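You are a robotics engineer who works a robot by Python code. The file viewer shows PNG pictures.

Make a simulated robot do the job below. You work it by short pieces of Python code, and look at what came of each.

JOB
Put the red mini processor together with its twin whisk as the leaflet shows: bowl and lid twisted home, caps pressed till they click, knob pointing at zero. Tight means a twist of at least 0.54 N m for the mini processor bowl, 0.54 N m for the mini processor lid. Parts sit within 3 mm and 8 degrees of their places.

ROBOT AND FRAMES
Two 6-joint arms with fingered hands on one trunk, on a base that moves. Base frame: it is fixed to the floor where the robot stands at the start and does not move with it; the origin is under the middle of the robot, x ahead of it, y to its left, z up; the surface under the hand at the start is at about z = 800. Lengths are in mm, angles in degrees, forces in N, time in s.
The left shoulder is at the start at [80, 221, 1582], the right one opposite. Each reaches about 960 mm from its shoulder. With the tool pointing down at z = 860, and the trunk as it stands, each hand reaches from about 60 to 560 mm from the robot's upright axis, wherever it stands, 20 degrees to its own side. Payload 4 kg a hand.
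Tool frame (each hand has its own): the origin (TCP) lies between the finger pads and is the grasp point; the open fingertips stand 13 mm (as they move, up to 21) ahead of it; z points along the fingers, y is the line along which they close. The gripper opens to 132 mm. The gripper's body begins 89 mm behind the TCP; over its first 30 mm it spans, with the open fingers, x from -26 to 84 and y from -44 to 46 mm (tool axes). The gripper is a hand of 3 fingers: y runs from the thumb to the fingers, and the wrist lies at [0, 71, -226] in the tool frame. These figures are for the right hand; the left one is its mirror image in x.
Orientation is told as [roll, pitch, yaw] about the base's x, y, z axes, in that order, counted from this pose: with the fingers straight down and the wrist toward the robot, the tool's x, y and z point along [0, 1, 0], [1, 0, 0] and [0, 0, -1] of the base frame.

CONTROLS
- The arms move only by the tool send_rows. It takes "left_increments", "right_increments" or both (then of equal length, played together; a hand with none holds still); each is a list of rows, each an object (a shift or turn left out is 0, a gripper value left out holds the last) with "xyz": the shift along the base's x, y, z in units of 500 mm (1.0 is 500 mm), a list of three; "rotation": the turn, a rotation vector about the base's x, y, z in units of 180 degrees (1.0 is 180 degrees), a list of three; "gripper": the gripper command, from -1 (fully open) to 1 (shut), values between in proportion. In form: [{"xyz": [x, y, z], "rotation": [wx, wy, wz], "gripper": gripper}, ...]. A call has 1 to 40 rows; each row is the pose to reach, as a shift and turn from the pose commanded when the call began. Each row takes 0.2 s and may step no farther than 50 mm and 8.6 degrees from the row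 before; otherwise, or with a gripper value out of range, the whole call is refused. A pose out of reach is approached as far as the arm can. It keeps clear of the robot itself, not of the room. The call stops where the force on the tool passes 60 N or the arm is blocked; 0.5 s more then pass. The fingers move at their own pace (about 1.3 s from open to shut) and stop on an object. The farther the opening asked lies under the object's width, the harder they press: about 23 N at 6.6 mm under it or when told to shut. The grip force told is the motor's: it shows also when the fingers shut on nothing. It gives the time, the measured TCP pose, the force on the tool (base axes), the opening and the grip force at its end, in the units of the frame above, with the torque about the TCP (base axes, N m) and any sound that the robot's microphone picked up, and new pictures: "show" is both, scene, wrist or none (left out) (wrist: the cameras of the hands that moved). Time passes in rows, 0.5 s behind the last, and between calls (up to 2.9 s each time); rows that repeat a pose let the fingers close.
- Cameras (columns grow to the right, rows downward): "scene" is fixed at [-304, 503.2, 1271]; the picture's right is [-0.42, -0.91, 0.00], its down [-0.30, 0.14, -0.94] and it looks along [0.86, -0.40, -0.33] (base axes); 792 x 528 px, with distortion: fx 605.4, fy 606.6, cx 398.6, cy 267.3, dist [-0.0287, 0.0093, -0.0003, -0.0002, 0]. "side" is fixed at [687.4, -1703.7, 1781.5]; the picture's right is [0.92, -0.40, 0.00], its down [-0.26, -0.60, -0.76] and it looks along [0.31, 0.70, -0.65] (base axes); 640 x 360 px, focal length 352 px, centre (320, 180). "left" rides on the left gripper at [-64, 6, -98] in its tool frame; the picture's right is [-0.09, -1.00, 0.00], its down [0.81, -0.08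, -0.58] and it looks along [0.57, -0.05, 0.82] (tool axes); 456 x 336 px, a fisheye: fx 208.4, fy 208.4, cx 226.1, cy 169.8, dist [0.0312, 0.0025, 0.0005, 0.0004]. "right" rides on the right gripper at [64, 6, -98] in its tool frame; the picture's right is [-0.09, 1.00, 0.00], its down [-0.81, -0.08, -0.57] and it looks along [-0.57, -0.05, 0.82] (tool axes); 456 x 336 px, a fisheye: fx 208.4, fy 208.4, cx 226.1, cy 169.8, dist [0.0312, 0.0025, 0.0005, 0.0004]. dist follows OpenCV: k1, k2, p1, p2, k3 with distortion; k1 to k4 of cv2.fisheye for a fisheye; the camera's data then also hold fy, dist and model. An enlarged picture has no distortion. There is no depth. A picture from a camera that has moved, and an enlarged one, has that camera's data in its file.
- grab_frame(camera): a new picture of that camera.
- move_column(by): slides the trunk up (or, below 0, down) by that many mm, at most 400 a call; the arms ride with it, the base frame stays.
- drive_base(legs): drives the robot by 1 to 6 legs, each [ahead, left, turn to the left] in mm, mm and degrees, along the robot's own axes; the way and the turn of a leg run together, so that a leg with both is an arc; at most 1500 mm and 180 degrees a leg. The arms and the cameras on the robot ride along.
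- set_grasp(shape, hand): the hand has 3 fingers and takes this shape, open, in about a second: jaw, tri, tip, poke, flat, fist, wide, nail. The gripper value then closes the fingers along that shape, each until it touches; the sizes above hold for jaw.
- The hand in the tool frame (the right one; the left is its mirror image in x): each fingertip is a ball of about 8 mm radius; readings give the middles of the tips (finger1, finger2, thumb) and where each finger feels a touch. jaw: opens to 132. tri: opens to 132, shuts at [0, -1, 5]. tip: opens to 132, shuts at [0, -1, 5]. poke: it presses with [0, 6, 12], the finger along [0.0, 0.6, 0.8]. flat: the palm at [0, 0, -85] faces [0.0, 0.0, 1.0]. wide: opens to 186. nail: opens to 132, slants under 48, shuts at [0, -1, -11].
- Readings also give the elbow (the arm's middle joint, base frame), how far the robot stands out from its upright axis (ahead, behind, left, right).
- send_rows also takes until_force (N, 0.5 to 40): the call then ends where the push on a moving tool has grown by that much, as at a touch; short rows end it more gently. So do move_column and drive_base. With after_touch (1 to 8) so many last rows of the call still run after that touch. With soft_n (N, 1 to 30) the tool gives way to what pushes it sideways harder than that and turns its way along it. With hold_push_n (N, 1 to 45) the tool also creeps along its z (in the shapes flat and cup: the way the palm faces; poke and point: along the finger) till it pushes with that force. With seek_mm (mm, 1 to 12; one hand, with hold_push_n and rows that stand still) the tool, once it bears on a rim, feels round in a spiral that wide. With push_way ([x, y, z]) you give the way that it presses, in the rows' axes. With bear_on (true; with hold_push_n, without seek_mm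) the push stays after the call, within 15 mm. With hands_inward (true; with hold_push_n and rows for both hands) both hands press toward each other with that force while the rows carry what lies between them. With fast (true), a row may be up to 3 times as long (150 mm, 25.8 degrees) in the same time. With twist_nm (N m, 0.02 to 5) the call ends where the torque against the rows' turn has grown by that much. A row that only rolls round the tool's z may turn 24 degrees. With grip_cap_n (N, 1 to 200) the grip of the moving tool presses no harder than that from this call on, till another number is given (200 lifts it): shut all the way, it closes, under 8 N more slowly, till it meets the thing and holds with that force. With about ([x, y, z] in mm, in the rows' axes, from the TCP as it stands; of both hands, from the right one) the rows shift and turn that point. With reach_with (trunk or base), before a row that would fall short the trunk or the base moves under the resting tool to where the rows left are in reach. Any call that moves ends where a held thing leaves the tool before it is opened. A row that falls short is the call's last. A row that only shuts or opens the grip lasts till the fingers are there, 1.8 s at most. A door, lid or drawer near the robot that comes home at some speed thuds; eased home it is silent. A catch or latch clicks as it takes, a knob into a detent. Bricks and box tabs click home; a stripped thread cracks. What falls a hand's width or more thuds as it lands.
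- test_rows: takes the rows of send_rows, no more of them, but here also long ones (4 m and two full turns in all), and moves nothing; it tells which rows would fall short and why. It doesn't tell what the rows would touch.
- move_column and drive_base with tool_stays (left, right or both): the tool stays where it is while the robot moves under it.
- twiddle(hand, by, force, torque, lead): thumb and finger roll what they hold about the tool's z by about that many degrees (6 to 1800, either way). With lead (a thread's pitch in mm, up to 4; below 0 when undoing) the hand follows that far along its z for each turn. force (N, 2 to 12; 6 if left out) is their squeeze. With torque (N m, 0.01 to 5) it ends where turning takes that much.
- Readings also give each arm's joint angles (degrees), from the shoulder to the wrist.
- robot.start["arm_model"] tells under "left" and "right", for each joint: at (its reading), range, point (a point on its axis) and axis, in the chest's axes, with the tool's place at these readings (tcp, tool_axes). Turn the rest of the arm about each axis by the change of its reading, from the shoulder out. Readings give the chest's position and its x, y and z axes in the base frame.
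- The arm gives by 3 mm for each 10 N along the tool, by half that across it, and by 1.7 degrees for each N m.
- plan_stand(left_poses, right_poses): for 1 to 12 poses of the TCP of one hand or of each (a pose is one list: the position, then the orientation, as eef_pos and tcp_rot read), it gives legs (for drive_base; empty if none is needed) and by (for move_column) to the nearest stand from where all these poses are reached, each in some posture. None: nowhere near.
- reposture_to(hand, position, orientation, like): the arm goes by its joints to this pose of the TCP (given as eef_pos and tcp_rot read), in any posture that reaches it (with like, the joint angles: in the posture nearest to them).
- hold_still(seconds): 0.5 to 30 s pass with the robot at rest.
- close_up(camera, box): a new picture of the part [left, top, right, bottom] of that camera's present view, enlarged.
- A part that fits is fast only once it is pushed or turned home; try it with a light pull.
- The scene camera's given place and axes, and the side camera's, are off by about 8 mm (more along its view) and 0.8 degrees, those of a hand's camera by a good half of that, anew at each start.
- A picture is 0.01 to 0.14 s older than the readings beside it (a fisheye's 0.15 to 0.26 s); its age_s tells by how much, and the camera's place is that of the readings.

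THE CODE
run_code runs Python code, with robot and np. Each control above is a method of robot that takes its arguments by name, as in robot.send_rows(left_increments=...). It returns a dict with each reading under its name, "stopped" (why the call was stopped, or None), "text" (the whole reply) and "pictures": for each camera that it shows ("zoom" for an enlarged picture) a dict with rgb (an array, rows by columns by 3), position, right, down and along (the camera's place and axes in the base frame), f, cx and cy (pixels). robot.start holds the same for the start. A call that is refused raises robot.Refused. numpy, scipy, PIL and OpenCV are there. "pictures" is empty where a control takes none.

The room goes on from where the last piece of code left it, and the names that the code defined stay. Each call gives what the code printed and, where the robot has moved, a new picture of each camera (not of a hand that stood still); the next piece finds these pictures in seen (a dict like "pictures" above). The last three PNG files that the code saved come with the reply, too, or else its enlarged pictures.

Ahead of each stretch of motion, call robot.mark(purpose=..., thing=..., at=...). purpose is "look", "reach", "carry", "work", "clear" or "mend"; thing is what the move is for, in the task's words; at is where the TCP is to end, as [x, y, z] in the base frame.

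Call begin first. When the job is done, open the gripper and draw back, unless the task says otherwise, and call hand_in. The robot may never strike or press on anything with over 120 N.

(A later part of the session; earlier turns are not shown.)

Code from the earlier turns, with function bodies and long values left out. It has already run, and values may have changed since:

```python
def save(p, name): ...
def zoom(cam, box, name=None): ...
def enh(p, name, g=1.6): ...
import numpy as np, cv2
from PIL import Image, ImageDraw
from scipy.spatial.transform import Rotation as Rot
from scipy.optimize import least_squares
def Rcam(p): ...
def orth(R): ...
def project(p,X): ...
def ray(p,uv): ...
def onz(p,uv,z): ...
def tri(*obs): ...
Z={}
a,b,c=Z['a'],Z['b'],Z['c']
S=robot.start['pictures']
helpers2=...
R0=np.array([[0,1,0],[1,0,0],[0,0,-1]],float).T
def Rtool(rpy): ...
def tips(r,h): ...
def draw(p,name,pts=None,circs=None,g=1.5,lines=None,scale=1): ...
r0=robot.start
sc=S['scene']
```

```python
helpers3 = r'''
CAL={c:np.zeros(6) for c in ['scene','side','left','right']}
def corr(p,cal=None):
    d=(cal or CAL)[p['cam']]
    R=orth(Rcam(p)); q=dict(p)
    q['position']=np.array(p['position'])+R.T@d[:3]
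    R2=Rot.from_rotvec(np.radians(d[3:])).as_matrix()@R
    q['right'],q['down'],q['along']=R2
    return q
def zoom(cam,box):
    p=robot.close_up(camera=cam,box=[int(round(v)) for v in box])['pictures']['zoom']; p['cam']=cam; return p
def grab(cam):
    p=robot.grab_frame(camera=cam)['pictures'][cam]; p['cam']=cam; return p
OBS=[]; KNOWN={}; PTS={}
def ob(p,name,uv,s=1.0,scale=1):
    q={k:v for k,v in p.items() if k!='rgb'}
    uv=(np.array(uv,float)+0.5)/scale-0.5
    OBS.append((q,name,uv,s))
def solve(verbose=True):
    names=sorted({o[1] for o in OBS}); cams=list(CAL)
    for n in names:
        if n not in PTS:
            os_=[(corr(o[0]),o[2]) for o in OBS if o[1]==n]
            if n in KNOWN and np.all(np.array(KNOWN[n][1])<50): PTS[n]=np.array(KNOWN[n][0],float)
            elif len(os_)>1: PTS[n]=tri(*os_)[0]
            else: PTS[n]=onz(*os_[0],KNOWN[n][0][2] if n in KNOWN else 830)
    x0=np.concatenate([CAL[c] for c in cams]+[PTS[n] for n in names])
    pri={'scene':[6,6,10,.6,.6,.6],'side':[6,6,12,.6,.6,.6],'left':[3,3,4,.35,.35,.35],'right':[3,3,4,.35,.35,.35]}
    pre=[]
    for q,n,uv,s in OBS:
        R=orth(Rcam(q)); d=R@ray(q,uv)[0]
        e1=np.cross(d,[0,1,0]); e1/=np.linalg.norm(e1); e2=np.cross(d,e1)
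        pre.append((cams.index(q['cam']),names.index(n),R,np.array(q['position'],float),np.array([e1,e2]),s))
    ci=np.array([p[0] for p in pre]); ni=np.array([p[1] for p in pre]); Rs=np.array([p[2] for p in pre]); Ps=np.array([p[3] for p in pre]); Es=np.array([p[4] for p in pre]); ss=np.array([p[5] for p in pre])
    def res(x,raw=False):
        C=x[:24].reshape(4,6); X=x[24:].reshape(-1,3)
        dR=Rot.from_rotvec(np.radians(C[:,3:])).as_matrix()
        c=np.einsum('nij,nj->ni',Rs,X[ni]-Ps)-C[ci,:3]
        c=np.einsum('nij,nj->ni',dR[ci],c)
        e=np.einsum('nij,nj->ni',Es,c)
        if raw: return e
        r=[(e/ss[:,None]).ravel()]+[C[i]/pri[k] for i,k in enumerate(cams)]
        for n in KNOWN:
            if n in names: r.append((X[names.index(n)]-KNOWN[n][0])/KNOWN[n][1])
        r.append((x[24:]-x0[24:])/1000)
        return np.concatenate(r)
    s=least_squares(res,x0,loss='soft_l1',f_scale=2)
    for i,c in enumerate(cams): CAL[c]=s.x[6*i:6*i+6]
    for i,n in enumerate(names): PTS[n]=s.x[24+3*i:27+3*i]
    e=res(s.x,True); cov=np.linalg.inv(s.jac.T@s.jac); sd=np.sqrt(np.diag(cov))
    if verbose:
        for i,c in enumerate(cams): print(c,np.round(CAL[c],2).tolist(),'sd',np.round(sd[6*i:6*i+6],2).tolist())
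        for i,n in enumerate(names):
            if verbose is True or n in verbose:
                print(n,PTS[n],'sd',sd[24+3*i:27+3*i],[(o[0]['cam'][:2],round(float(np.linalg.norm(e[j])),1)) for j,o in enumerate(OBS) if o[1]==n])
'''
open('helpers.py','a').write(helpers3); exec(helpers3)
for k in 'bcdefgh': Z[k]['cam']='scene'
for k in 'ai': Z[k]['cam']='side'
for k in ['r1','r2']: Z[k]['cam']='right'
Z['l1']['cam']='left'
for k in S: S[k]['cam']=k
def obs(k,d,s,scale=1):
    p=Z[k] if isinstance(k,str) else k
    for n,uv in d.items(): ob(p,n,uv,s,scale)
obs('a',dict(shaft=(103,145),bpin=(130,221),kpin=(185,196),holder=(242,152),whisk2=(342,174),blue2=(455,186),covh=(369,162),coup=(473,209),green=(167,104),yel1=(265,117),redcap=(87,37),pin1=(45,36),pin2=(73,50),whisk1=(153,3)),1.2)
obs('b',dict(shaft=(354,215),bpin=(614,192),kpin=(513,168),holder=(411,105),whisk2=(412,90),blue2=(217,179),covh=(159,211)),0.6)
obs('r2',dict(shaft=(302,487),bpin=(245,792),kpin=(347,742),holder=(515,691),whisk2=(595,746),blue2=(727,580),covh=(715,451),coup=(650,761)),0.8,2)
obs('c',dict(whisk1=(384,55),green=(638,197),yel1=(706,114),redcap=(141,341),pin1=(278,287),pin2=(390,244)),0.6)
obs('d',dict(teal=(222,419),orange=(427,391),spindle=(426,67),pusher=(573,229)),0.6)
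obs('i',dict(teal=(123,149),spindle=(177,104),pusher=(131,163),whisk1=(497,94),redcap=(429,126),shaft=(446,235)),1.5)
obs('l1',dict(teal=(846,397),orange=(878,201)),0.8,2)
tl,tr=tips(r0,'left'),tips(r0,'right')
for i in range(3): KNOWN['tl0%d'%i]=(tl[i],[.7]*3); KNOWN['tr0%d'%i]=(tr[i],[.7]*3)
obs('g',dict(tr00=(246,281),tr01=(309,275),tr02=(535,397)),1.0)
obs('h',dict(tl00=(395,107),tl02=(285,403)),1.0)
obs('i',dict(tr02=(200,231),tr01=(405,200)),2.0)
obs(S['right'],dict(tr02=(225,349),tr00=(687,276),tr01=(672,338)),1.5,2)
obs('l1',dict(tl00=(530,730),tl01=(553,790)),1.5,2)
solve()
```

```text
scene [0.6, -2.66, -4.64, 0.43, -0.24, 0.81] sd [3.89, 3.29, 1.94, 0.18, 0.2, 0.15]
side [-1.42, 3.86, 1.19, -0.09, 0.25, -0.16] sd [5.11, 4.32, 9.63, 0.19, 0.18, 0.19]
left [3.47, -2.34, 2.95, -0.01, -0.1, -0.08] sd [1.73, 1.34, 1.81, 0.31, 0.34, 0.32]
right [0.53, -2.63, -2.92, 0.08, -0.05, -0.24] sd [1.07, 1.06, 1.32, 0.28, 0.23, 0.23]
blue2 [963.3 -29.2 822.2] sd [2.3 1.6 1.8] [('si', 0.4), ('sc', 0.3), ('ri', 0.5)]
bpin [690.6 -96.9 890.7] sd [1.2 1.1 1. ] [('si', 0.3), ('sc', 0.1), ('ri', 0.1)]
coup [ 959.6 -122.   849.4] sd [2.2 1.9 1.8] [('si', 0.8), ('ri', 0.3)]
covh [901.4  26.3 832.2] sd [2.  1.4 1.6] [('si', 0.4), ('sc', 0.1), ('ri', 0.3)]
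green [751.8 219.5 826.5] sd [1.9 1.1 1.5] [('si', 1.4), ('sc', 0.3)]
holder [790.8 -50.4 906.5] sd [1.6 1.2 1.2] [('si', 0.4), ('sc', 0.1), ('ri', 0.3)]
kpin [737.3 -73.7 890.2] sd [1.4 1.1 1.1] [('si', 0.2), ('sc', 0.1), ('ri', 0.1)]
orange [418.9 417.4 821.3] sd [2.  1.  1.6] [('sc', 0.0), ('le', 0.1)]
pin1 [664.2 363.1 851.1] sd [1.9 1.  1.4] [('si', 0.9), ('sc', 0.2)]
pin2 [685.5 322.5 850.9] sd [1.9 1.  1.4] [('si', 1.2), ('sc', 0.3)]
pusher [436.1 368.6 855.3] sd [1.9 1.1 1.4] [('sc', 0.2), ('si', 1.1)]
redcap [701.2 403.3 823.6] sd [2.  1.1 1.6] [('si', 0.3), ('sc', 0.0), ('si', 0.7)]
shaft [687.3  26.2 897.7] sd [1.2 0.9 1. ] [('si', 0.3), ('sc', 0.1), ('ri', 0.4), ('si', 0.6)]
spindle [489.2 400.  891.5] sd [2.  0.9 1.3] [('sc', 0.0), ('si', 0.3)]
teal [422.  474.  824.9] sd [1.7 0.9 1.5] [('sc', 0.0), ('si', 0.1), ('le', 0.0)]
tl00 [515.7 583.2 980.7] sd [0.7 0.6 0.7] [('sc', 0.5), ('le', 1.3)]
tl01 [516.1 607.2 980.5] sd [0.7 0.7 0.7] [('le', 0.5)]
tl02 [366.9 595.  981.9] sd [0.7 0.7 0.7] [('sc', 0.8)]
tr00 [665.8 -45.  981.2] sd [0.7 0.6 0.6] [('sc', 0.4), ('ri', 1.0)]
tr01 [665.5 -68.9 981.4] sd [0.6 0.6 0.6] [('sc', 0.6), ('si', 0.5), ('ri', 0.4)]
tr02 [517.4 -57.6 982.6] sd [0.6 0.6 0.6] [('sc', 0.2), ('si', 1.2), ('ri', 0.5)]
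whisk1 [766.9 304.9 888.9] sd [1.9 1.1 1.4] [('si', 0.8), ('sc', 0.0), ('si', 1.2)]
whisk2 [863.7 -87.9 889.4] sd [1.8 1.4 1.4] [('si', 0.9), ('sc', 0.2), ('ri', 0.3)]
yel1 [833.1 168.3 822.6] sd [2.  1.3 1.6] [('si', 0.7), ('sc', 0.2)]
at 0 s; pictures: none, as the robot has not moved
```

```python
helpers4 = r'''
def zat(p,uv,xy,r=0):
    """height where the ray meets the vertical line at xy (r>0: near side of a cylinder of that radius)"""
    p=corr(p); d=ray(p,uv)[0]; o=p['position']; h=np.hypot(*d[:2])
    t=((np.array(xy[:2])-o[:2])@d[:2]/h - r)/h
    return round(float(o[2]+t*d[2]),1)
def wid(p,uv1,uv2,X):
    p=corr(p); d=ray(p,[uv1,uv2]); D=np.linalg.norm(np.array(X)-p['position'])
    return round(float(np.linalg.norm(d[0]-d[1])*D),1)
def cfit(p,uvs,z):
    X=onz(corr(p),uvs,z)[:,:2]
    A=np.c_[2*X,np.ones(len(X))]; s=np.linalg.lstsq(A,(X**2).sum(1),rcond=None)[0]
    r=np.sqrt(s[2]+s[0]**2+s[1]**2)
    return np.round([s[0],s[1],z,r],1), np.round(np.hypot(*(X-s[:2]).T)-r,1)
'''
open('helpers.py','a').write(helpers4); exec(helpers4)
P=PTS
def cyl(k,n,l,r,bots):
    w=wid(Z[k],l,r,P[n]); print(n,'top',P[n],'dia',w,'z of front points',[zat(Z[k],b,P[n],w/2) for b in bots])
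cyl('c','green',(580,200),(697,196),[(640,219),(640,256)]); print(' inner',wid(Z['c'],(593,199),(683,196),P['green']))
cyl('c','yel1',(679,116),(734,114),[(707,125),(707,149)])
cyl('c','redcap',(103,345),(179,343),[(141,361),(143,391)])
cyl('c','whisk1',(367,62),(401,60),[(384,64),(385,93)]); cyl('c','whisk1',(343,92),(429,86),[(387,106),(387,112)]); cyl('c','whisk1',(353,109),(420,104),[(387,121)]); cyl('c','whisk1',(351,188),(433,183),[(393,203),(397,271)])
cyl('d','teal',(180,432),(263,420),[(222,446),(226,482)])
cyl('d','orange',(384,397),(472,388),[(428,417),(431,446)]); print(' inner',wid(Z['d'],(402,394),(452,390),P['orange']))
cyl('d','spindle',(406,75),(446,72),[(427,80),(433,169)]); cyl('d','spindle',(382,169),(488,160),[(436,188),(436,196)]); cyl('d','spindle',(405,225),(474,220),[(443,281)]); cyl('d','spindle',(396,268),(490,260),[(444,287),(447,317)])
cyl('d','pusher',(522,236),(624,228),[(574,255),(575,281)]); cyl('d','pusher',(541,300),(613,295),[(578,339)]); cyl('d','pusher',(529,325),(628,318),[(578,348),(580,378)])
cyl('b','shaft',(342,220),(366,220),[(354,256)])
cyl('b','holder',(387,106),(435,106),[(411,112),(411,164)]); print(' inner',wid(Z['b'],(396,106),(426,106),P['holder']))
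cyl('b','kpin',(505,170),(520,170),[(513,187)])
cyl('b','bpin',(607,194),(621,194),[(614,212)])
cyl('b','blue2',(194,182),(241,180),[(217,199)])
cyl('c','pin1',(269,292),(289,290),[(283,347)])
print('ring outer',wid(Z['b'],(179,240),(531,242),P['shaft']))
print('ring top', cfit(Z['b'],[(179,238),(355,295),(531,240),(355,182),(230,279),(480,281)],887))
```

```text
green top [751.8 219.5 826.5] dia 42.5 z of front points [826.3, 811.8]
 inner 32.7
yel1 top [833.1 168.3 822.6] dia 21.6 z of front points [822.2, 812.1]
redcap top [701.2 403.3 823.6] dia 24.0 z of front points [821.8, 811.0]
whisk1 top [766.9 304.9 888.9] dia 11.7 z of front points [887.6, 876.6]
whisk1 top [766.9 304.9 888.9] dia 29.7 z of front points [875.0, 872.8]
whisk1 top [766.9 304.9 888.9] dia 23.1 z of front points [868.1]
whisk1 top [766.9 304.9 888.9] dia 28.3 z of front points [837.8, 811.4]
teal top [422.  474.  824.9] dia 22.4 z of front points [823.1, 811.2]
orange top [418.9 417.4 821.3] dia 24.9 z of front points [820.3, 810.5]
 inner 14.1
spindle top [489.2 400.  891.5] dia 11.9 z of front points [890.0, 859.2]
spindle top [489.2 400.  891.5] dia 31.5 z of front points [857.7, 854.9]
spindle top [489.2 400.  891.5] dia 20.5 z of front points [821.8]
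spindle top [489.2 400.  891.5] dia 27.8 z of front points [821.7, 810.8]
pusher top [436.1 368.6 855.3] dia 30.1 z of front points [854.8, 846.0]
pusher top [436.1 368.6 855.3] dia 21.1 z of front points [823.3]
pusher top [436.1 368.6 855.3] dia 29.0 z of front points [822.6, 812.2]
shaft top [687.3  26.2 897.7] dia 9.7 z of front points [881.8]
holder top [790.8 -50.4 906.5] dia 21.3 z of front points [906.5, 882.4]
 inner 13.3
kpin top [737.3 -73.7 890.2] dia 6.5 z of front points [882.7]
bpin top [690.6 -96.9 890.7] dia 5.9 z of front points [882.8]
blue2 top [963.3 -29.2 822.2] dia 23.6 z of front points [815.6]
pin1 top [664.2 363.1 851.1] dia 6.3 z of front points [831.3]
ring outer 142.0
ring top (array([691.9,  23.9, 887. ,  70.8]), array([ 0.4, -1.9,  1.1, -0.8,  1.1,  0.1]))
at 0 s; pictures: none, as the robot has not moved
```

```python
e,f=Z['e'],Z['f']
print('bowl bottom',cfit(e,[(200,453),(240,471),(300,477),(400,467),(500,432),(560,392),(577,365)],811))
for z in (900,905,910,915,920):
    print('bowl top',cfit(e,[(117,178),(160,123),(250,85),(350,64),(450,62),(540,82),(571,118)],z))
print('bowl band',cfit(e,[(125,220),(170,255),(250,266),(350,258),(450,233),(540,190),(573,150)],903))
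print('lid bottom',cfit(f,[(125,400),(220,461),(300,476),(400,478),(500,465),(600,428),(665,365)],811))
for z in (840,845,850,855):
    print('lid top',cfit(f,[(126,255),(160,195),(250,146),(350,124),(600,155),(655,235),(600,305),(450,347),(300,350),(180,320)],z))
print('ring',[cfit(Z['b'],[(179,238),(355,295),(531,240),(355,182),(230,279),(480,281)],z) for z in (888,890)])
```

```text
bowl bottom (array([587.5, 522.5, 811. ,  66.9]), array([-0.3,  0.4, -0.1,  0.1, -0.5,  0.3, -0. ]))
bowl top (array([599.5, 522.7, 900. ,  73.3]), array([-0.7,  0.3,  0.5,  0.9, -1.2, -0.9,  1.2]))
bowl top (array([587.4, 522.5, 905. ,  72.3]), array([-0.7,  0.3,  0.5,  0.9, -1.2, -0.9,  1.1]))
bowl top (array([575.3, 522.2, 910. ,  71.3]), array([-0.7,  0.3,  0.5,  0.9, -1.2, -0.9,  1.1]))
bowl top (array([563.3, 522. , 915. ,  70.3]), array([-0.7,  0.2,  0.5,  0.9, -1.2, -0.9,  1.1]))
bowl top (array([551.2, 521.7, 920. ,  69.4]), array([-0.7,  0.2,  0.5,  0.8, -1.2, -0.9,  1.1]))
bowl band (array([565.3, 522.1, 903. ,  70.7]), array([-0.9,  0.7,  0.8, -0.1, -1. , -0.2,  0.7]))
lid bottom (array([556.1, 272.9, 811. ,  76.9]), array([ 0.3,  0. , -0.5, -0.5,  0.6,  0.7, -0.6]))
lid top (array([567.2, 269.5, 840. ,  74. ]), array([-0.4, -0.8,  0.7,  1.1, -1.1, -1.2,  2.1, -0.2, -0.5,  0.2]))
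lid top (array([557.2, 272.2, 845. ,  73.2]), array([-0.4, -0.8,  0.7,  1.1, -1.1, -1.2,  2.1, -0.1, -0.5,  0.2]))
lid top (array([547.1, 274.9, 850. ,  72.3]), array([-0.4, -0.8,  0.7,  1.1, -1.1, -1.2,  2.1, -0.1, -0.5,  0.2]))
lid top (array([537.1, 277.6, 855. ,  71.4]), array([-0.4, -0.8,  0.7,  1. , -1. , -1.2,  2. , -0.1, -0.5,  0.2]))
ring [(array([689.3,  25.2, 888. ,  70.6]), array([ 0.4, -1.9,  1.1, -0.8,  1.1,  0.1])), (array([684.2,  27.6, 890. ,  70.3]), array([ 0.4, -1.9,  1.1, -0.8,  1.1,  0.1]))]
at 0 s; pictures: none, as the robot has not moved
```

```python
C=lambda k: corr(Z[k])
print('lid tube base',onz(C('f'),(495,277),845),'top z',zat(Z['f'],(491,131),onz(C('f'),(495,277),845)),'dia',wid(Z['f'],(406,135),(577,130),[560,230,880]),wid(Z['f'],(418,135),(565,130),[560,230,880]))
print('blue1',onz(C('c'),(260,256),822))
print('carrier holes',onz(C('c'),[(228,373),(339,320),(446,286)],830))
print('yel2',onz(C('a'),(327,313),822),'sleeve',onz(C('a'),(273,287),811), zat(Z['a'],(264,240),onz(C('a'),(273,287),811)))
print('knob',onz(C('r2'),(567/2,360/2),826),onz(C('a'),(273,163),826))
print('cover',onz(C('r2'),np.array([(715,451),(651,487),(591,521)])/2,832))
print('spat base',onz(C('a'),(334,135),811))
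Z['j']=zoom('scene',[270,205,390,295]); draw(Z['j'],'z1.png')
print('handle',onz(C('e'),[(572,112),(620,100)],895))
sc=corr(S['scene'])
print('counter edge',onz(sc,[(195,500),(540,283)],806))
print('mat corners',onz(sc,[(167,486),(526,274),(27,378)],811))
helpers5=r'''
AM=robot.start['arm_model']
def fk(h,q):
    m=AM[h]; R=np.eye(3); t=np.zeros(3); pts=[]
    for i in range(7):
        pts.append(R@np.array(m['point'][i])+t)
        ax=np.array(m['axis'][i],float)
        if not ax.any(): continue
        Ri=Rot.from_rotvec(ax/np.linalg.norm(ax)*np.radians(q[i]-m['at'][i])).as_matrix(); p=np.array(m['point'][i])
        t=R@(p-Ri@p)+t; R=R@Ri
    return R@np.array(m['tcp'])+t, R@orth(np.array(m['tool_axes'],float).T), pts
def ik(h,pos,rpy,stand,q0=None):
    x,y,hd,zc=stand
    Rz=Rot.from_euler('z',hd,degrees=True).as_matrix()
    p=Rz.T@(np.array(pos,float)-[x,y,zc])-[3.3,1.2,0]; R=Rz.T@Rtool(rpy)
    m=AM[h]; idx=[0,1,3,4,5,6]
    rg=np.array(m['range'])[idx]
    def res(v):
        q=np.zeros(7); q[idx]=v; pp,RR,_=fk(h,q)
        return np.r_[pp-p,200*Rot.from_matrix(RR@R.T).as_rotvec()]
    if q0 is None:
        s=1 if h=='left' else -1
        ps=((rpy[2]-hd+180)%360-180)
        q0=np.array([0,30,0,50,0.4*np.clip(ps,-90,90)*1.0,-90,0.9*ps])
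    v0=np.clip(np.array(q0,float)[idx],rg[:,0]+1,rg[:,1]-1)
    s=least_squares(res,v0,bounds=(rg[:,0],rg[:,1]),max_nfev=60)
    q=np.zeros(7); q[idx]=s.x
    marg=np.minimum(s.x-rg[:,0],rg[:,1]-s.x).min()
    return q,float(np.linalg.norm(s.fun)),float(marg)
'''
open('helpers.py','a').write(helpers5); exec(helpers5)
for h,yaws in (('right',(-90,-45,0,45,90,140)),('left',(-90,0,90))):
  for yaw in yaws:
    print(h,yaw,ik(h,r0[h+'_eef_pos'],[0,0,yaw],(1.4,1.4,0,1582)))
```

```text
lid tube base [518.2 256.  845. ] top z 888.0 dia 47.1 40.5
blue1 [761.  354.4 822. ]
carrier holes [[651.3 382.9 830. ]
 [678.  342.5 830. ]
 [691.5 303.8 830. ]]
yel2 [ 818.1 -185.5  822. ] sleeve [ 786.3 -110.2  811. ] 856.3
knob [822.9  62.5 826. ] [823.  71. 826.]
cover [[902.4  25.9 832. ]
 [882.6  15.6 832. ]
 [862.6   5.  832. ]]
spat base [886.9 128.2 811. ]
handle [[606.  447.5 895. ]
 [610.6 430.  895. ]]
counter edge [[ 276.   472.4  806. ]
 [ 673.7 -304.   806. ]]
mat corners [[ 306.   498.5  811. ]
 [ 721.7 -301.4  811. ]
 [ 640.2  666.4  811. ]]
right -90 (array([ -9.3,  55.4,   0. ,   2. ,  44.8, -70.8,  79.4]), 55.703705335754705, 4.440892098500626e-16)
right -45 (array([ -11.3,   33.2,    0. ,   49.9,   33.6, -105.3,   59. ]), 5.228400966113687e-13, 9.699138479922553)
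right 0 (array([ -15.6,   42.7,    0. ,   32.8,   10.9, -114.3,   16.6]), 1.3866182005583493e-12, 0.7308523072325386)
right 45 (array([ -20.8,   41.2,    0. ,   35.7,  -16.8, -113.6,  -25.9]), 2.7900881247334706e-13, 1.4445678710352041)
right 90 (array([-24.8,  56.3,   0. ,   2. , -36.1, -86.3, -53.8]), 29.979894527696366, 4.440892098500626e-16)
right 140 (array([ -2.6,   3.6,   0. ,  76.5,  36.5, -24.9, 172. ]), 182.80317741812362, 2.842170943040401e-14)
left -90 (array([  39.9,   14. ,    0. ,   79.3,  -32. ,  -68.6, -124.7]), 7.976042832418198e-13, 46.445627709387054)
left 0 (array([  40.8,   33. ,    0. ,   49.9,  -27.2, -113.1,  -44.8]), 2.544886466250872e-13, 1.9405604187515308)
left 90 (array([  50.9,   33.3,    0. ,   49.4,   26.2, -113.6,   43.1]), 3.7801556991711833e-13, 1.3981787691192693)
at 0 s; pictures: z1.png
```

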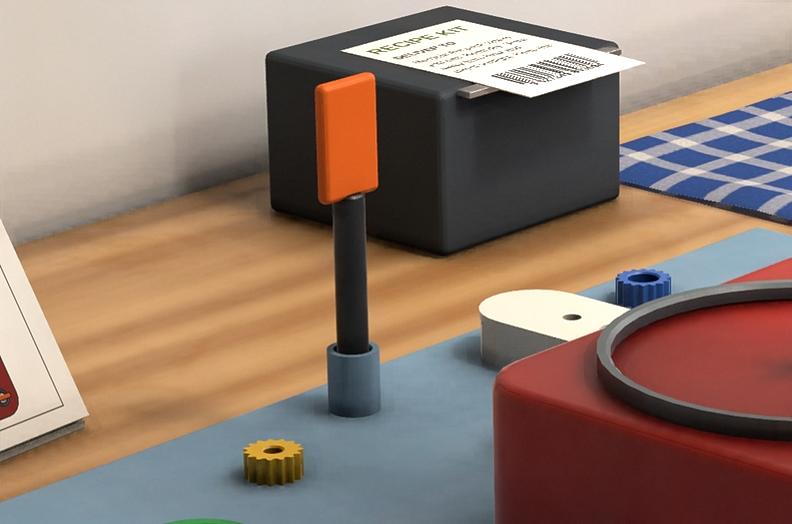

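```python
src=helpers5.replace("q0=np.array([0,30,0,50,0.4*np.clip(ps,-90,90)*1.0,-90,0.9*ps])","az=np.degrees(np.arctan2(p[1]-s*221,p[0]-75)); ps=((ps-az+180)%360-180); q0=np.array([s*az,10,0,90,s*0.4*np.clip(ps,-90,90),-110+0.35*abs(ps),s*np.clip(1.1*ps,-165,165)])")
exec(src); open('helpers.py','a').write(src)
print('spat',onz(C('j'),(354,406),811), 'top',zat(Z['j'],(346,78),onz(C('j'),(354,406),811)),'blade bottom',zat(Z['j'],(348,197),onz(C('j'),(354,406),811)),'cup',zat(Z['j'],(354,350),onz(C('j'),(354,406),811)))
print('carrier',onz(C('c'),[(228,373),(339,324),(446,286)],829))
TH=27.2
def uv2w(u,v): 
    t=np.radians(TH); return np.array([u*np.cos(t)-v*np.sin(t),u*np.sin(t)+v*np.cos(t)])
def w2uv(p):
    t=np.radians(TH); return np.array([p[0]*np.cos(t)+p[1]*np.sin(t),-p[0]*np.sin(t)+p[1]*np.cos(t)])
print(w2uv([276,472]),w2uv([673.7,-304]))
T={'coup':('right',[960,-122,835]),'knob':('right',[823,65,822]),'blue2':('right',[963,-29,822]),'yel2':('right',[818,-185,822]),'whisk2':('right',[864,-88,885]),'cover':('right',[883,16,825]),'spat':('right',[887,128,920]),'yel1':('right',[833,168,822]),'green':('right',[752,220,822]),'sleeve':('right',[786,-110,850]),
'teal':('left',[422,474,822]),'orange':('left',[419,417,822]),'bowl':('left',[587,522,880]),'lid':('left',[556,272,835]),'redcap':('left',[701,403,822]),'blue1':('left',[761,354,822]),'whisk1':('left',[767,305,885]),'carrier':('left',[675,343,830]),
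'Rlow':('right',[687,26,900]),'Rhigh':('right',[687,26,1080]),'Llow':('left',[687,26,900]),'Lhigh':('left',[687,26,1080]),'Lbtn':('left',[690,-97,895])}
def survey(st,names=None):
    for n,(h,p) in T.items():
        if names and n not in names: continue
        row=''
        for ry in range(-165,180,15):
            q,e,m=ik(h,p,[0,0,st[2]+ry],st)
            row+=('#' if m>12 else '+' if m>3 else '.') if e<0.5 else ' '
            if ry in(-105,-15,75): row+='|'
        print('%8s %5s'%(n,h),row)
for zc in (1300,1400):
    st=(*uv2w(125,-170),TH,zc); print(st); survey(st)
```

```text
spat [892.9 118.7 811. ] top 939.0 blade bottom 893.5 cup 833.4
carrier [[653.4 382.6 829. ]
 [677.1 342.8 829. ]
 [693.8 303.3 829. ]]
[461.2 293.6] [ 460.2 -578.3]
(np.float64(188.8836942613902), np.float64(-94.06354257718381), 27.2, 1300)
    coup right #####|+.    |   .+#|####+ 
    knob right .####|#+    |      |+#####
   blue2 right #####|##    |    +#|#####.
    yel2 right ###+.|      |     +|####+ 
  whisk2 right ###++|      |      |+#### 
   cover right +####|++    |     +|+####+
    spat right  ####|#+.   |     .|+#####
    yel1 right  +###|###+  |     +|######
   green right ..###|###+..|    ..|++####
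  sleeve right ###+.|      |      |++### 
    teal  left . ###|#+    |      |  +###
  orange  left  +###|+.    |      |  +###
    bowl  left  +###|++    |      | +####
     lid  left ###+.|      |      |+#### 
  redcap  left +####|#+.  .|.   .+|#####+
   blue1  left #####|##    |    ##|#####.
  whisk1  left ####+|+  .  | .  .+|####+ 
 carrier  left #####|+     |     +|+####.
    Rlow right  +##+|      |      |  .+##
   Rhigh right      |      |      |      
    Llow  left #+.  |      |    ++|##+ .#
   Lhigh  left      |      |      | .+  +
    Lbtn  left #+.  |      |   +##|##. ##
(np.float64(188.8836942613902), np.float64(-94.06354257718381), 27.2, 1400)
    coup right #####|+     |     #|##### 
    knob right .####|###+++|  +++#|######
   blue2 right #### |      |      | ####+
    yel2 right #####|+     |   .+#|####+ 
  whisk2 right #####|+     |    .+|##### 
   cover right #####|###   |    ##|######
    spat right  ####|##    |      |######
    yel1 right  ####|#     |      |  ####
   green right +.###|###   |      |  ####
  sleeve right #####|+     |     +|#####.
    teal  left + ###|##+.  |      | +####
  orange  left  +###|##+   |      | +####
    bowl  left  +###|##+.  |     .|+#####
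     lid  left #####|+     |     +|#####.
  redcap  left #####|##    |     #|#####+
   blue1  left #### |      |      | ####+
  whisk1  left #####|#     |    ##|##### 
 carrier  left #####|#++...|...++#|#####+
    Rlow right  +###|+.    |      | +####
   Rhigh right  ++. |      |      |    ++
    Llow  left ###+ |      |   +##|### .#
   Lhigh  left +.   |      |     +|+#+  +
    Lbtn  left ##++ |      | ++###|##. ##
at 0 s; pictures: none, as the robot has not moved
```

```python
T['Rmid']=('right',[687,26,980]); T['Lmid']=('left',[687,26,980])
T['Rhigh']=('right',[687,26,1050]); T['Lhigh']=('left',[687,26,1050])
for zc in (1440,1500):
    st=(*uv2w(135,-170),TH,zc); print(st); survey(st)
st=(*uv2w(135,-170),TH,1580); survey(st,['Rlow','Rmid','Rhigh','Llow','Lmid','Lhigh'])
```

```text
(np.float64(197.7778579943032), np.float64(-89.49256330659686), 27.2, 1440)
    coup right #####|      |     #|##### 
    knob right +####|####  |    ##|######
   blue2 right ###  |      |      |  ###+
    yel2 right #####|+.    |   +##|####+ 
  whisk2 right #####|+.    |    ++|##### 
   cover right #####|##    |     #|######
    spat right .####|##    |      |######
    yel1 right  ####|      |      |   ###
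   green right +.###|##    |      |  ####
  sleeve right #####|+.    |    .+|#####.
    teal  left + ###|###+  |      |++####
  orange  left .+###|##+.  |      |+#####
    bowl  left  +###|###++.|.+..++|######
     lid  left #####|+.    |    ++|#####.
  redcap  left #####|#     |      |######
   blue1  left ###  |      |      |  ###+
  whisk1  left #####|#     |     #|##### 
 carrier  left #####|##++  |  ++##|#####+
    Rlow right  +###|#+    |      | +####
   Rhigh right  +#++|      |      |   +##
    Llow  left ###+.|      |  ++##|### +#
   Lhigh  left #+.  |      |    .+|##+ .#
    Lbtn  left ###++|......|++####|##..##
    Rmid right  +###|+     |      |  +###
    Lmid  left ##+  |      |   .+#|### .#
(np.float64(197.7778579943032), np.float64(-89.49256330659686), 27.2, 1500)
    coup right ##   |      |      |  ### 
    knob right +####|#     |      | #####
   blue2 right      |      |      |      
    yel2 right #####|#+++..|+++###|####+ 
  whisk2 right #####|##++..|..++##|#####.
   cover right #### |      |      |  ####
    spat right .####|      |      |  ####
    yel1 right  #   |      |      |      
   green right ++## |      |      |     #
  sleeve right #####|#++   |  .++#|#####.
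    teal  left +.###|####++|.   .+|######
  orange  left .+###|###++ |    .+|######
    bowl  left  ####|###   |      |######
     lid  left #####|#++   |  .++#|#####.
  redcap  left ###  |      |      |  +###
   blue1  left      |      |      |     #
  whisk1  left #### |      |      | #### 
 carrier  left #####|#     |     #|#####+
    Rlow right  ####|##+   |      |+#####
   Rhigh right  +###|+     |      |  +###
    Llow  left ####+|+.....|++####|### +#
   Lhigh  left ##+  |      |   .+#|### .#
    Lbtn  left #### |      | #####|##+.##
    Rmid right  +###|#+    |      | +####
    Lmid  left ###+ |      |  .+##|### +#
    Rlow right  ####|###++.|   .++|######
   Rhigh right  +###|#+    |      | +####
    Llow  left #### |      |   ###|###.+#
   Lhigh  left ###+.|      |  .+##|### +#
    Rmid right  ####|##+   |      |+#####
    Lmid  left ####+|+.....|++####|### +#
at 0 s; pictures: none, as the robot has not moved
```

```python
rc=corr(S['right'])
for z in (0,100,250,300):
    print(z,onz(rc,np.array([(283,130),(298,150),(200,245),(130,60)])/2,z)[:,:2].tolist())
# leaflet corners
zl=zoom('side',[170,25,260,110]); draw(zl,'z1.png',g=1.2)
zs=zoom('scene',[50,140,290,350]); Z['leaf']=zs
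print('leaf bottom',[w2uv(x) for x in onz(corr(zs),[(664,343),(218,517)],806)])
print('box',[w2uv(x) for x in onz(C('j'),[(270,210),(445,254),(620,198)],806)])
Z['k']=zoom('side',[0,60,260,310]); draw(Z['k'],'z2.png',g=1.3)
```

```text
0 [[155.31269496960942, -47.575746697566686], [184.92085910463084, -108.81376588197122], [-211.19445033735337, -322.3784213575767], [-271.4629932771576, 280.1476268884667]]
100 [[196.3375959168264, -42.26269662175305], [223.21657307988653, -97.85598878476465], [-136.3860793465027, -291.73492944409753], [-191.09925852041067, 255.25217239373652]]
250 [[257.8749473376519, -34.293121508032584], [280.6601440427701, -81.41932313895481], [-24.173522860226626, -245.76969157387867], [-70.55365638529054, 217.90899065164135]]
300 [[278.38739781126037, -31.636596470125763], [299.808001030398, -75.94043459035151], [13.230662635198655, -230.4479456171391], [-30.371789006917197, 205.4612634042763]]
leaf bottom [array([ 922.1, -234.5]), array([898.2, 178.2])]
box [array([1065.2, -470. ]), array([ 961.3, -473.5]), array([ 957.8, -586.2])]
at 0 s; pictures: z1.png, z2.png
```

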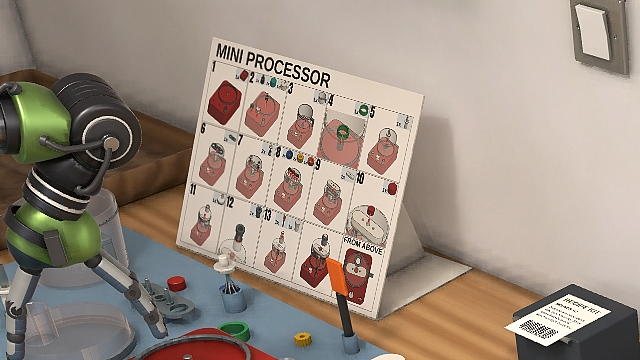

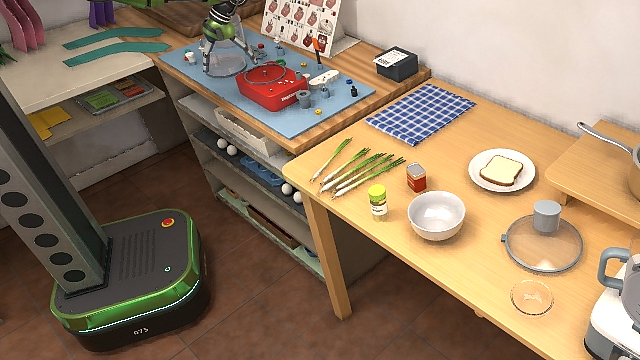

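```python
tgt=uv2w(135,-170)-[1.4,1.4]; th=np.radians(27.3)
loc=Rot.from_euler('z',-th/2).as_matrix()[:2,:2]@tgt*(th/2)/np.sin(th/2)
print(loc)
robot.mark(purpose='reach',thing='mini processor parts',at=[750,130,986])
r=robot.drive_base(legs=[[float(loc[0]),float(loc[1]),27.3]])
print(r['text'])
```

```text
[ 171. -136.]
time_s: 2.7
left_eef_pos: [315.7, 638.0, 985.3]
left_tcp_rot: [-0.1, 0.1, 27.2]
left_ft_force: [0.9, 0.0, 0.1]
left_torque: [-0.01, -0.06, 0.01]
left_width: 132.0
left_grasp_force: 0.0
left_shape: jaw
left_fingertips: [[-11.8, 73.3, 5.2], [12.6, 73.8, 4.9], [0.3, -75.3, 3.5]]
left_joint angles: [40.9, 32.1, 0.0, 52.2, -27.4, -114.1, -45.5]
left_elbow: [250.0, 356.2, 1282.6]
right_eef_pos: [748.3, 126.2, 985.3]
right_tcp_rot: [0.0, 0.1, 27.1]
right_ft_force: [-0.2, 0.3, 0.2]
right_torque: [0.01, -0.02, 0.01]
right_width: 132.0
right_grasp_force: 0.0
right_shape: jaw
right_fingertips: [[12.6, 73.9, 5.2], [-11.9, 73.5, 4.8], [0.0, -74.4, 4.2]]
right_joint angles: [-15.7, 41.4, 0.0, 35.8, 11.1, -115.7, 17.0]
right_elbow: [569.6, -63.3, 1326.7]
trunk travel left (down, up): [-834.0, 6.0]
robot x, y, heading: [193.9, -92.8, 27.2]
stands out: [725.0, 290.0, 651.0, 306.0]
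chest position: [198.7, -87.8, 1581.8]
chest axes: [[0.8893, 0.4574, -0.0024], [-0.4574, 0.8893, -0.0017], [0.0014, 0.0026, 1.0]]
at 3 s; pictures: scene, right, left, side
```

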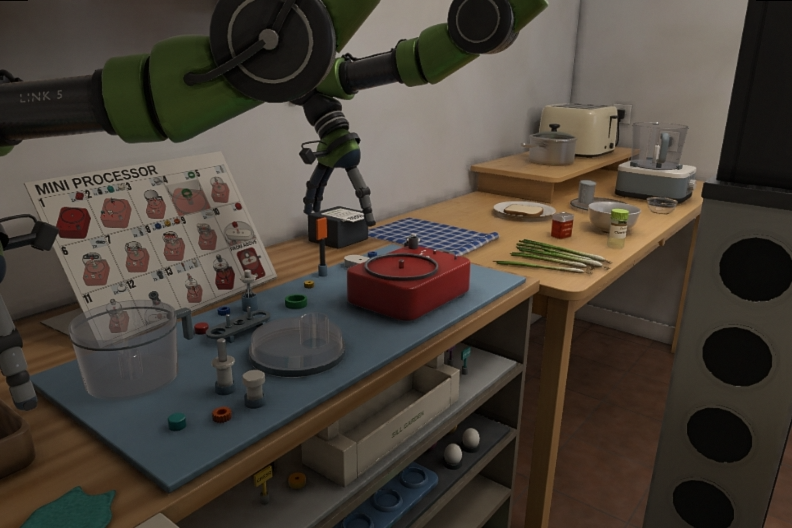

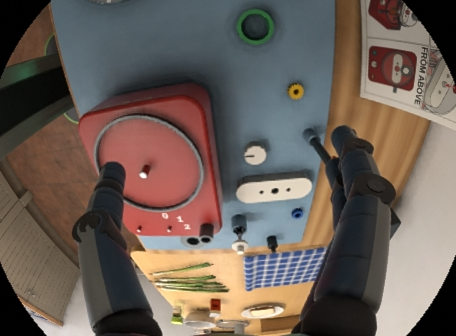

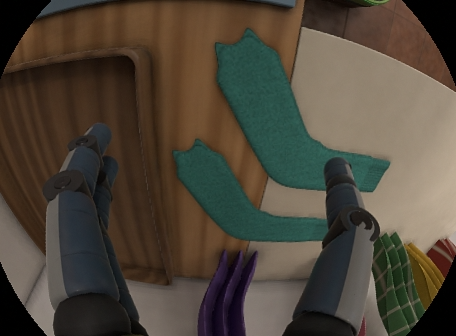

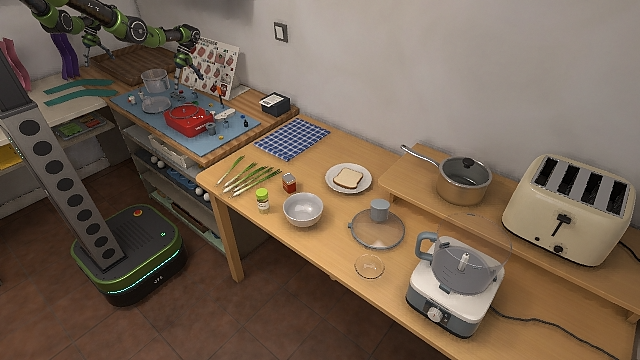

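```python
helpers6=r'''
def view(cam,X,half,N=900,top=False,base=None,g=1.3,name=None,up=None):
    """virtual pinhole view (or plan view at height X[2]) round the point X, from a fresh enlargement; returns a picture with the raw (uncorrected) pose"""
    base=base or grab(cam); X=np.array(X,float); cb=corr(base)
    o=cb['position']; al=X-o; D=np.linalg.norm(al); al/=D
    if top: 
        R=np.array([[np.sin(np.radians(TH)),-np.cos(np.radians(TH)),0],[-np.cos(np.radians(TH)),-np.sin(np.radians(TH)),0],[0,0,-1.]])
    else:
        dn=np.array([0,0,-1.]) if (cam in('scene','side')) else cb['down']
        rt=np.cross(dn,al); rt/=np.linalg.norm(rt); R=np.array([rt,np.cross(al,rt),al])
    c=R@(X-o); f=c[2]*N/(2*half); cx=N/2-0.5-f*c[0]/c[2]; cy=N/2-0.5-f*c[1]/c[2]
    v=dict(position=o,right=R[0],down=R[1],along=R[2],f=f,cx=cx,cy=cy)
    gu,gv=np.meshgrid(np.arange(N),np.arange(N)); d=ray(v,np.c_[gu.ravel(),gv.ravel()])
    ub=project(cb,o+d[::37]*100); H,W=base['rgb'].shape[:2]
    box=[max(0,np.floor(ub[:,0].min())),max(0,np.floor(ub[:,1].min())),min(W,np.ceil(ub[:,0].max())),min(H,np.ceil(ub[:,1].max()))]
    z=zoom(cam,box); cz=corr(z)
    uz=project(cz,o+d*100).astype(np.float32)
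    v['rgb']=cv2.remap(z['rgb'].astype(np.uint8),uz[:,0].reshape(N,N),uz[:,1].reshape(N,N),cv2.INTER_CUBIC)
    v['raw']={k:w for k,w in z.items() if k!='rgb'}; v['cz']={k:w for k,w in cz.items() if k!='rgb'}; v['cam']=cam; v['mmpp']=2*half/N
    if name: draw(v,name,g=g)
    return v
def rawuv(v,uv): return project(v['cz'],v['position']+ray(v,uv)*100)
def vob(v,d,s=0.4):
    for n,uv in d.items(): ob(v['raw'],n,rawuv(v,uv)[0],s)
def vray(v,uv): return corr(v['raw']),rawuv(v,uv)[0]
def vz(v,uv,z): return onz(corr(v['raw']),rawuv(v,uv),z)
def grid(v,name,g=1.3,step=100,pts=None,circs=None,lines=None):
    draw(v,name,pts=pts,circs=circs,g=g,lines=lines); im=Image.open(name); d=ImageDraw.Draw(im)
    for k in range(0,im.width,step):
        d.line([k,0,k,8],fill=(255,255,0)); d.text((k+2,8),str(k),fill=(255,255,0)); d.line([0,k,8,k],fill=(255,255,0)); d.text((10,k),str(k),fill=(255,255,0))
    im.save(name)
'''
open('helpers.py','a').write(helpers6); exec(helpers6)
r1=r
p=zoom('scene',[30,175,150,255]); enh(p,'z1.png')
gr=grab('right')
v1=view('right',[720,-20,885],130,base=gr,top=True); grid(v1,'z2.png',pts=[P[n] for n in ['shaft','bpin','kpin','holder']])
v2=view('right',[890,0,825],150,base=gr,top=True); grid(v2,'z3.png',pts=[P[n] for n in ['whisk2','blue2','covh','coup']])
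```

```text
at 3 s; pictures: z1.png, z2.png, z3.png
```

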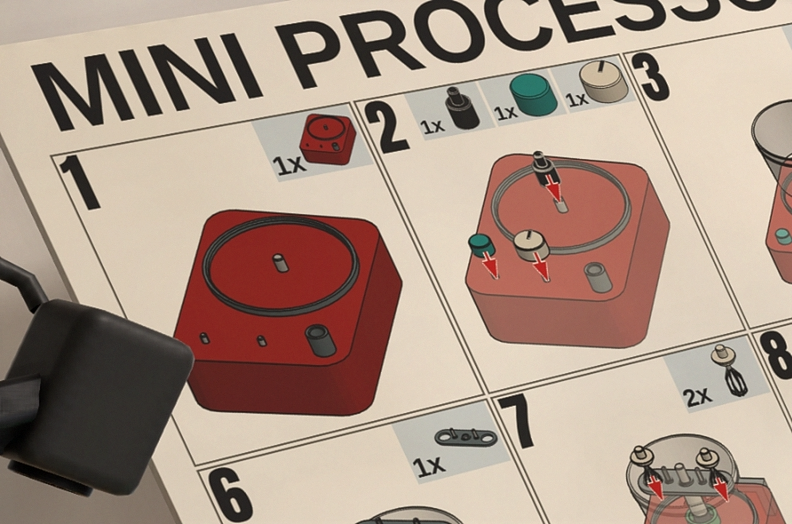

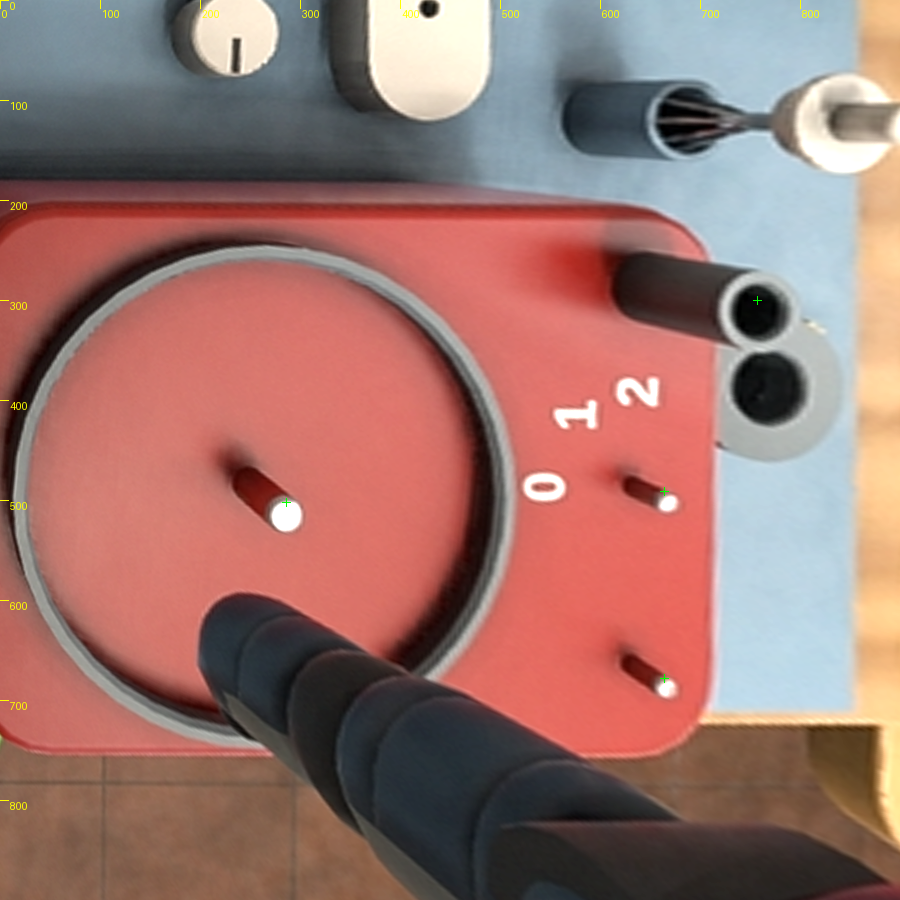

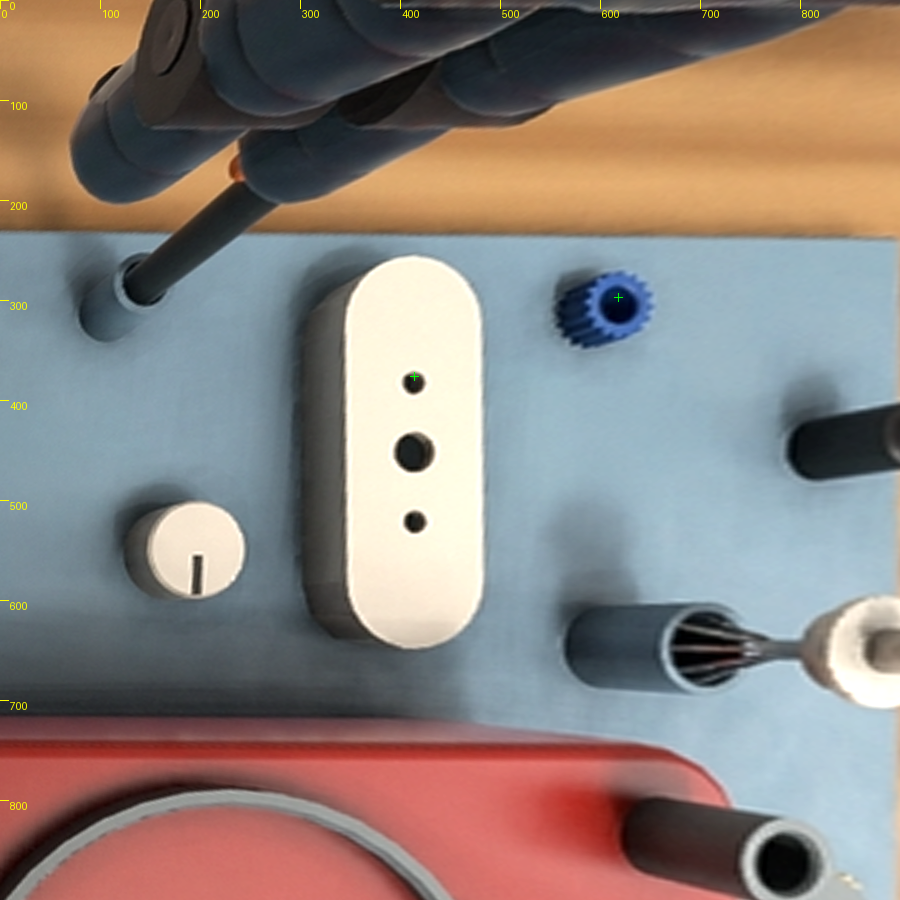

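```python
vob(v1,dict(shaft=(286,515),bpin=(667,687),kpin=(668,502),holder=(757,311),sleeve=(769,389),knob=(236,34),covn=(430,8)))
vob(v2,dict(covh=(413,383),covm=(414,452),covn=(415,521),blue2=(619,305),knob=(196,550),holder=(786,864)))
obs('r2',dict(covm=(651,487),covn=(591,521)),0.8,2)
obs('a',dict(sleeve=(264,240)),1.5)
v3=view('right',[790,200,825],80,base=gr,top=True); grid(v3,'z1.png',pts=[P[n] for n in ['green','yel1']])
v4=view('right',[910,-105,865],80,base=gr); grid(v4,'z2.png',pts=[P[n] for n in ['whisk2','coup']])
v5=view('right',[880,230,880],110,base=gr); grid(v5,'z3.png')
```

```text
at 3 s; pictures: z1.png, z2.png, z3.png
```

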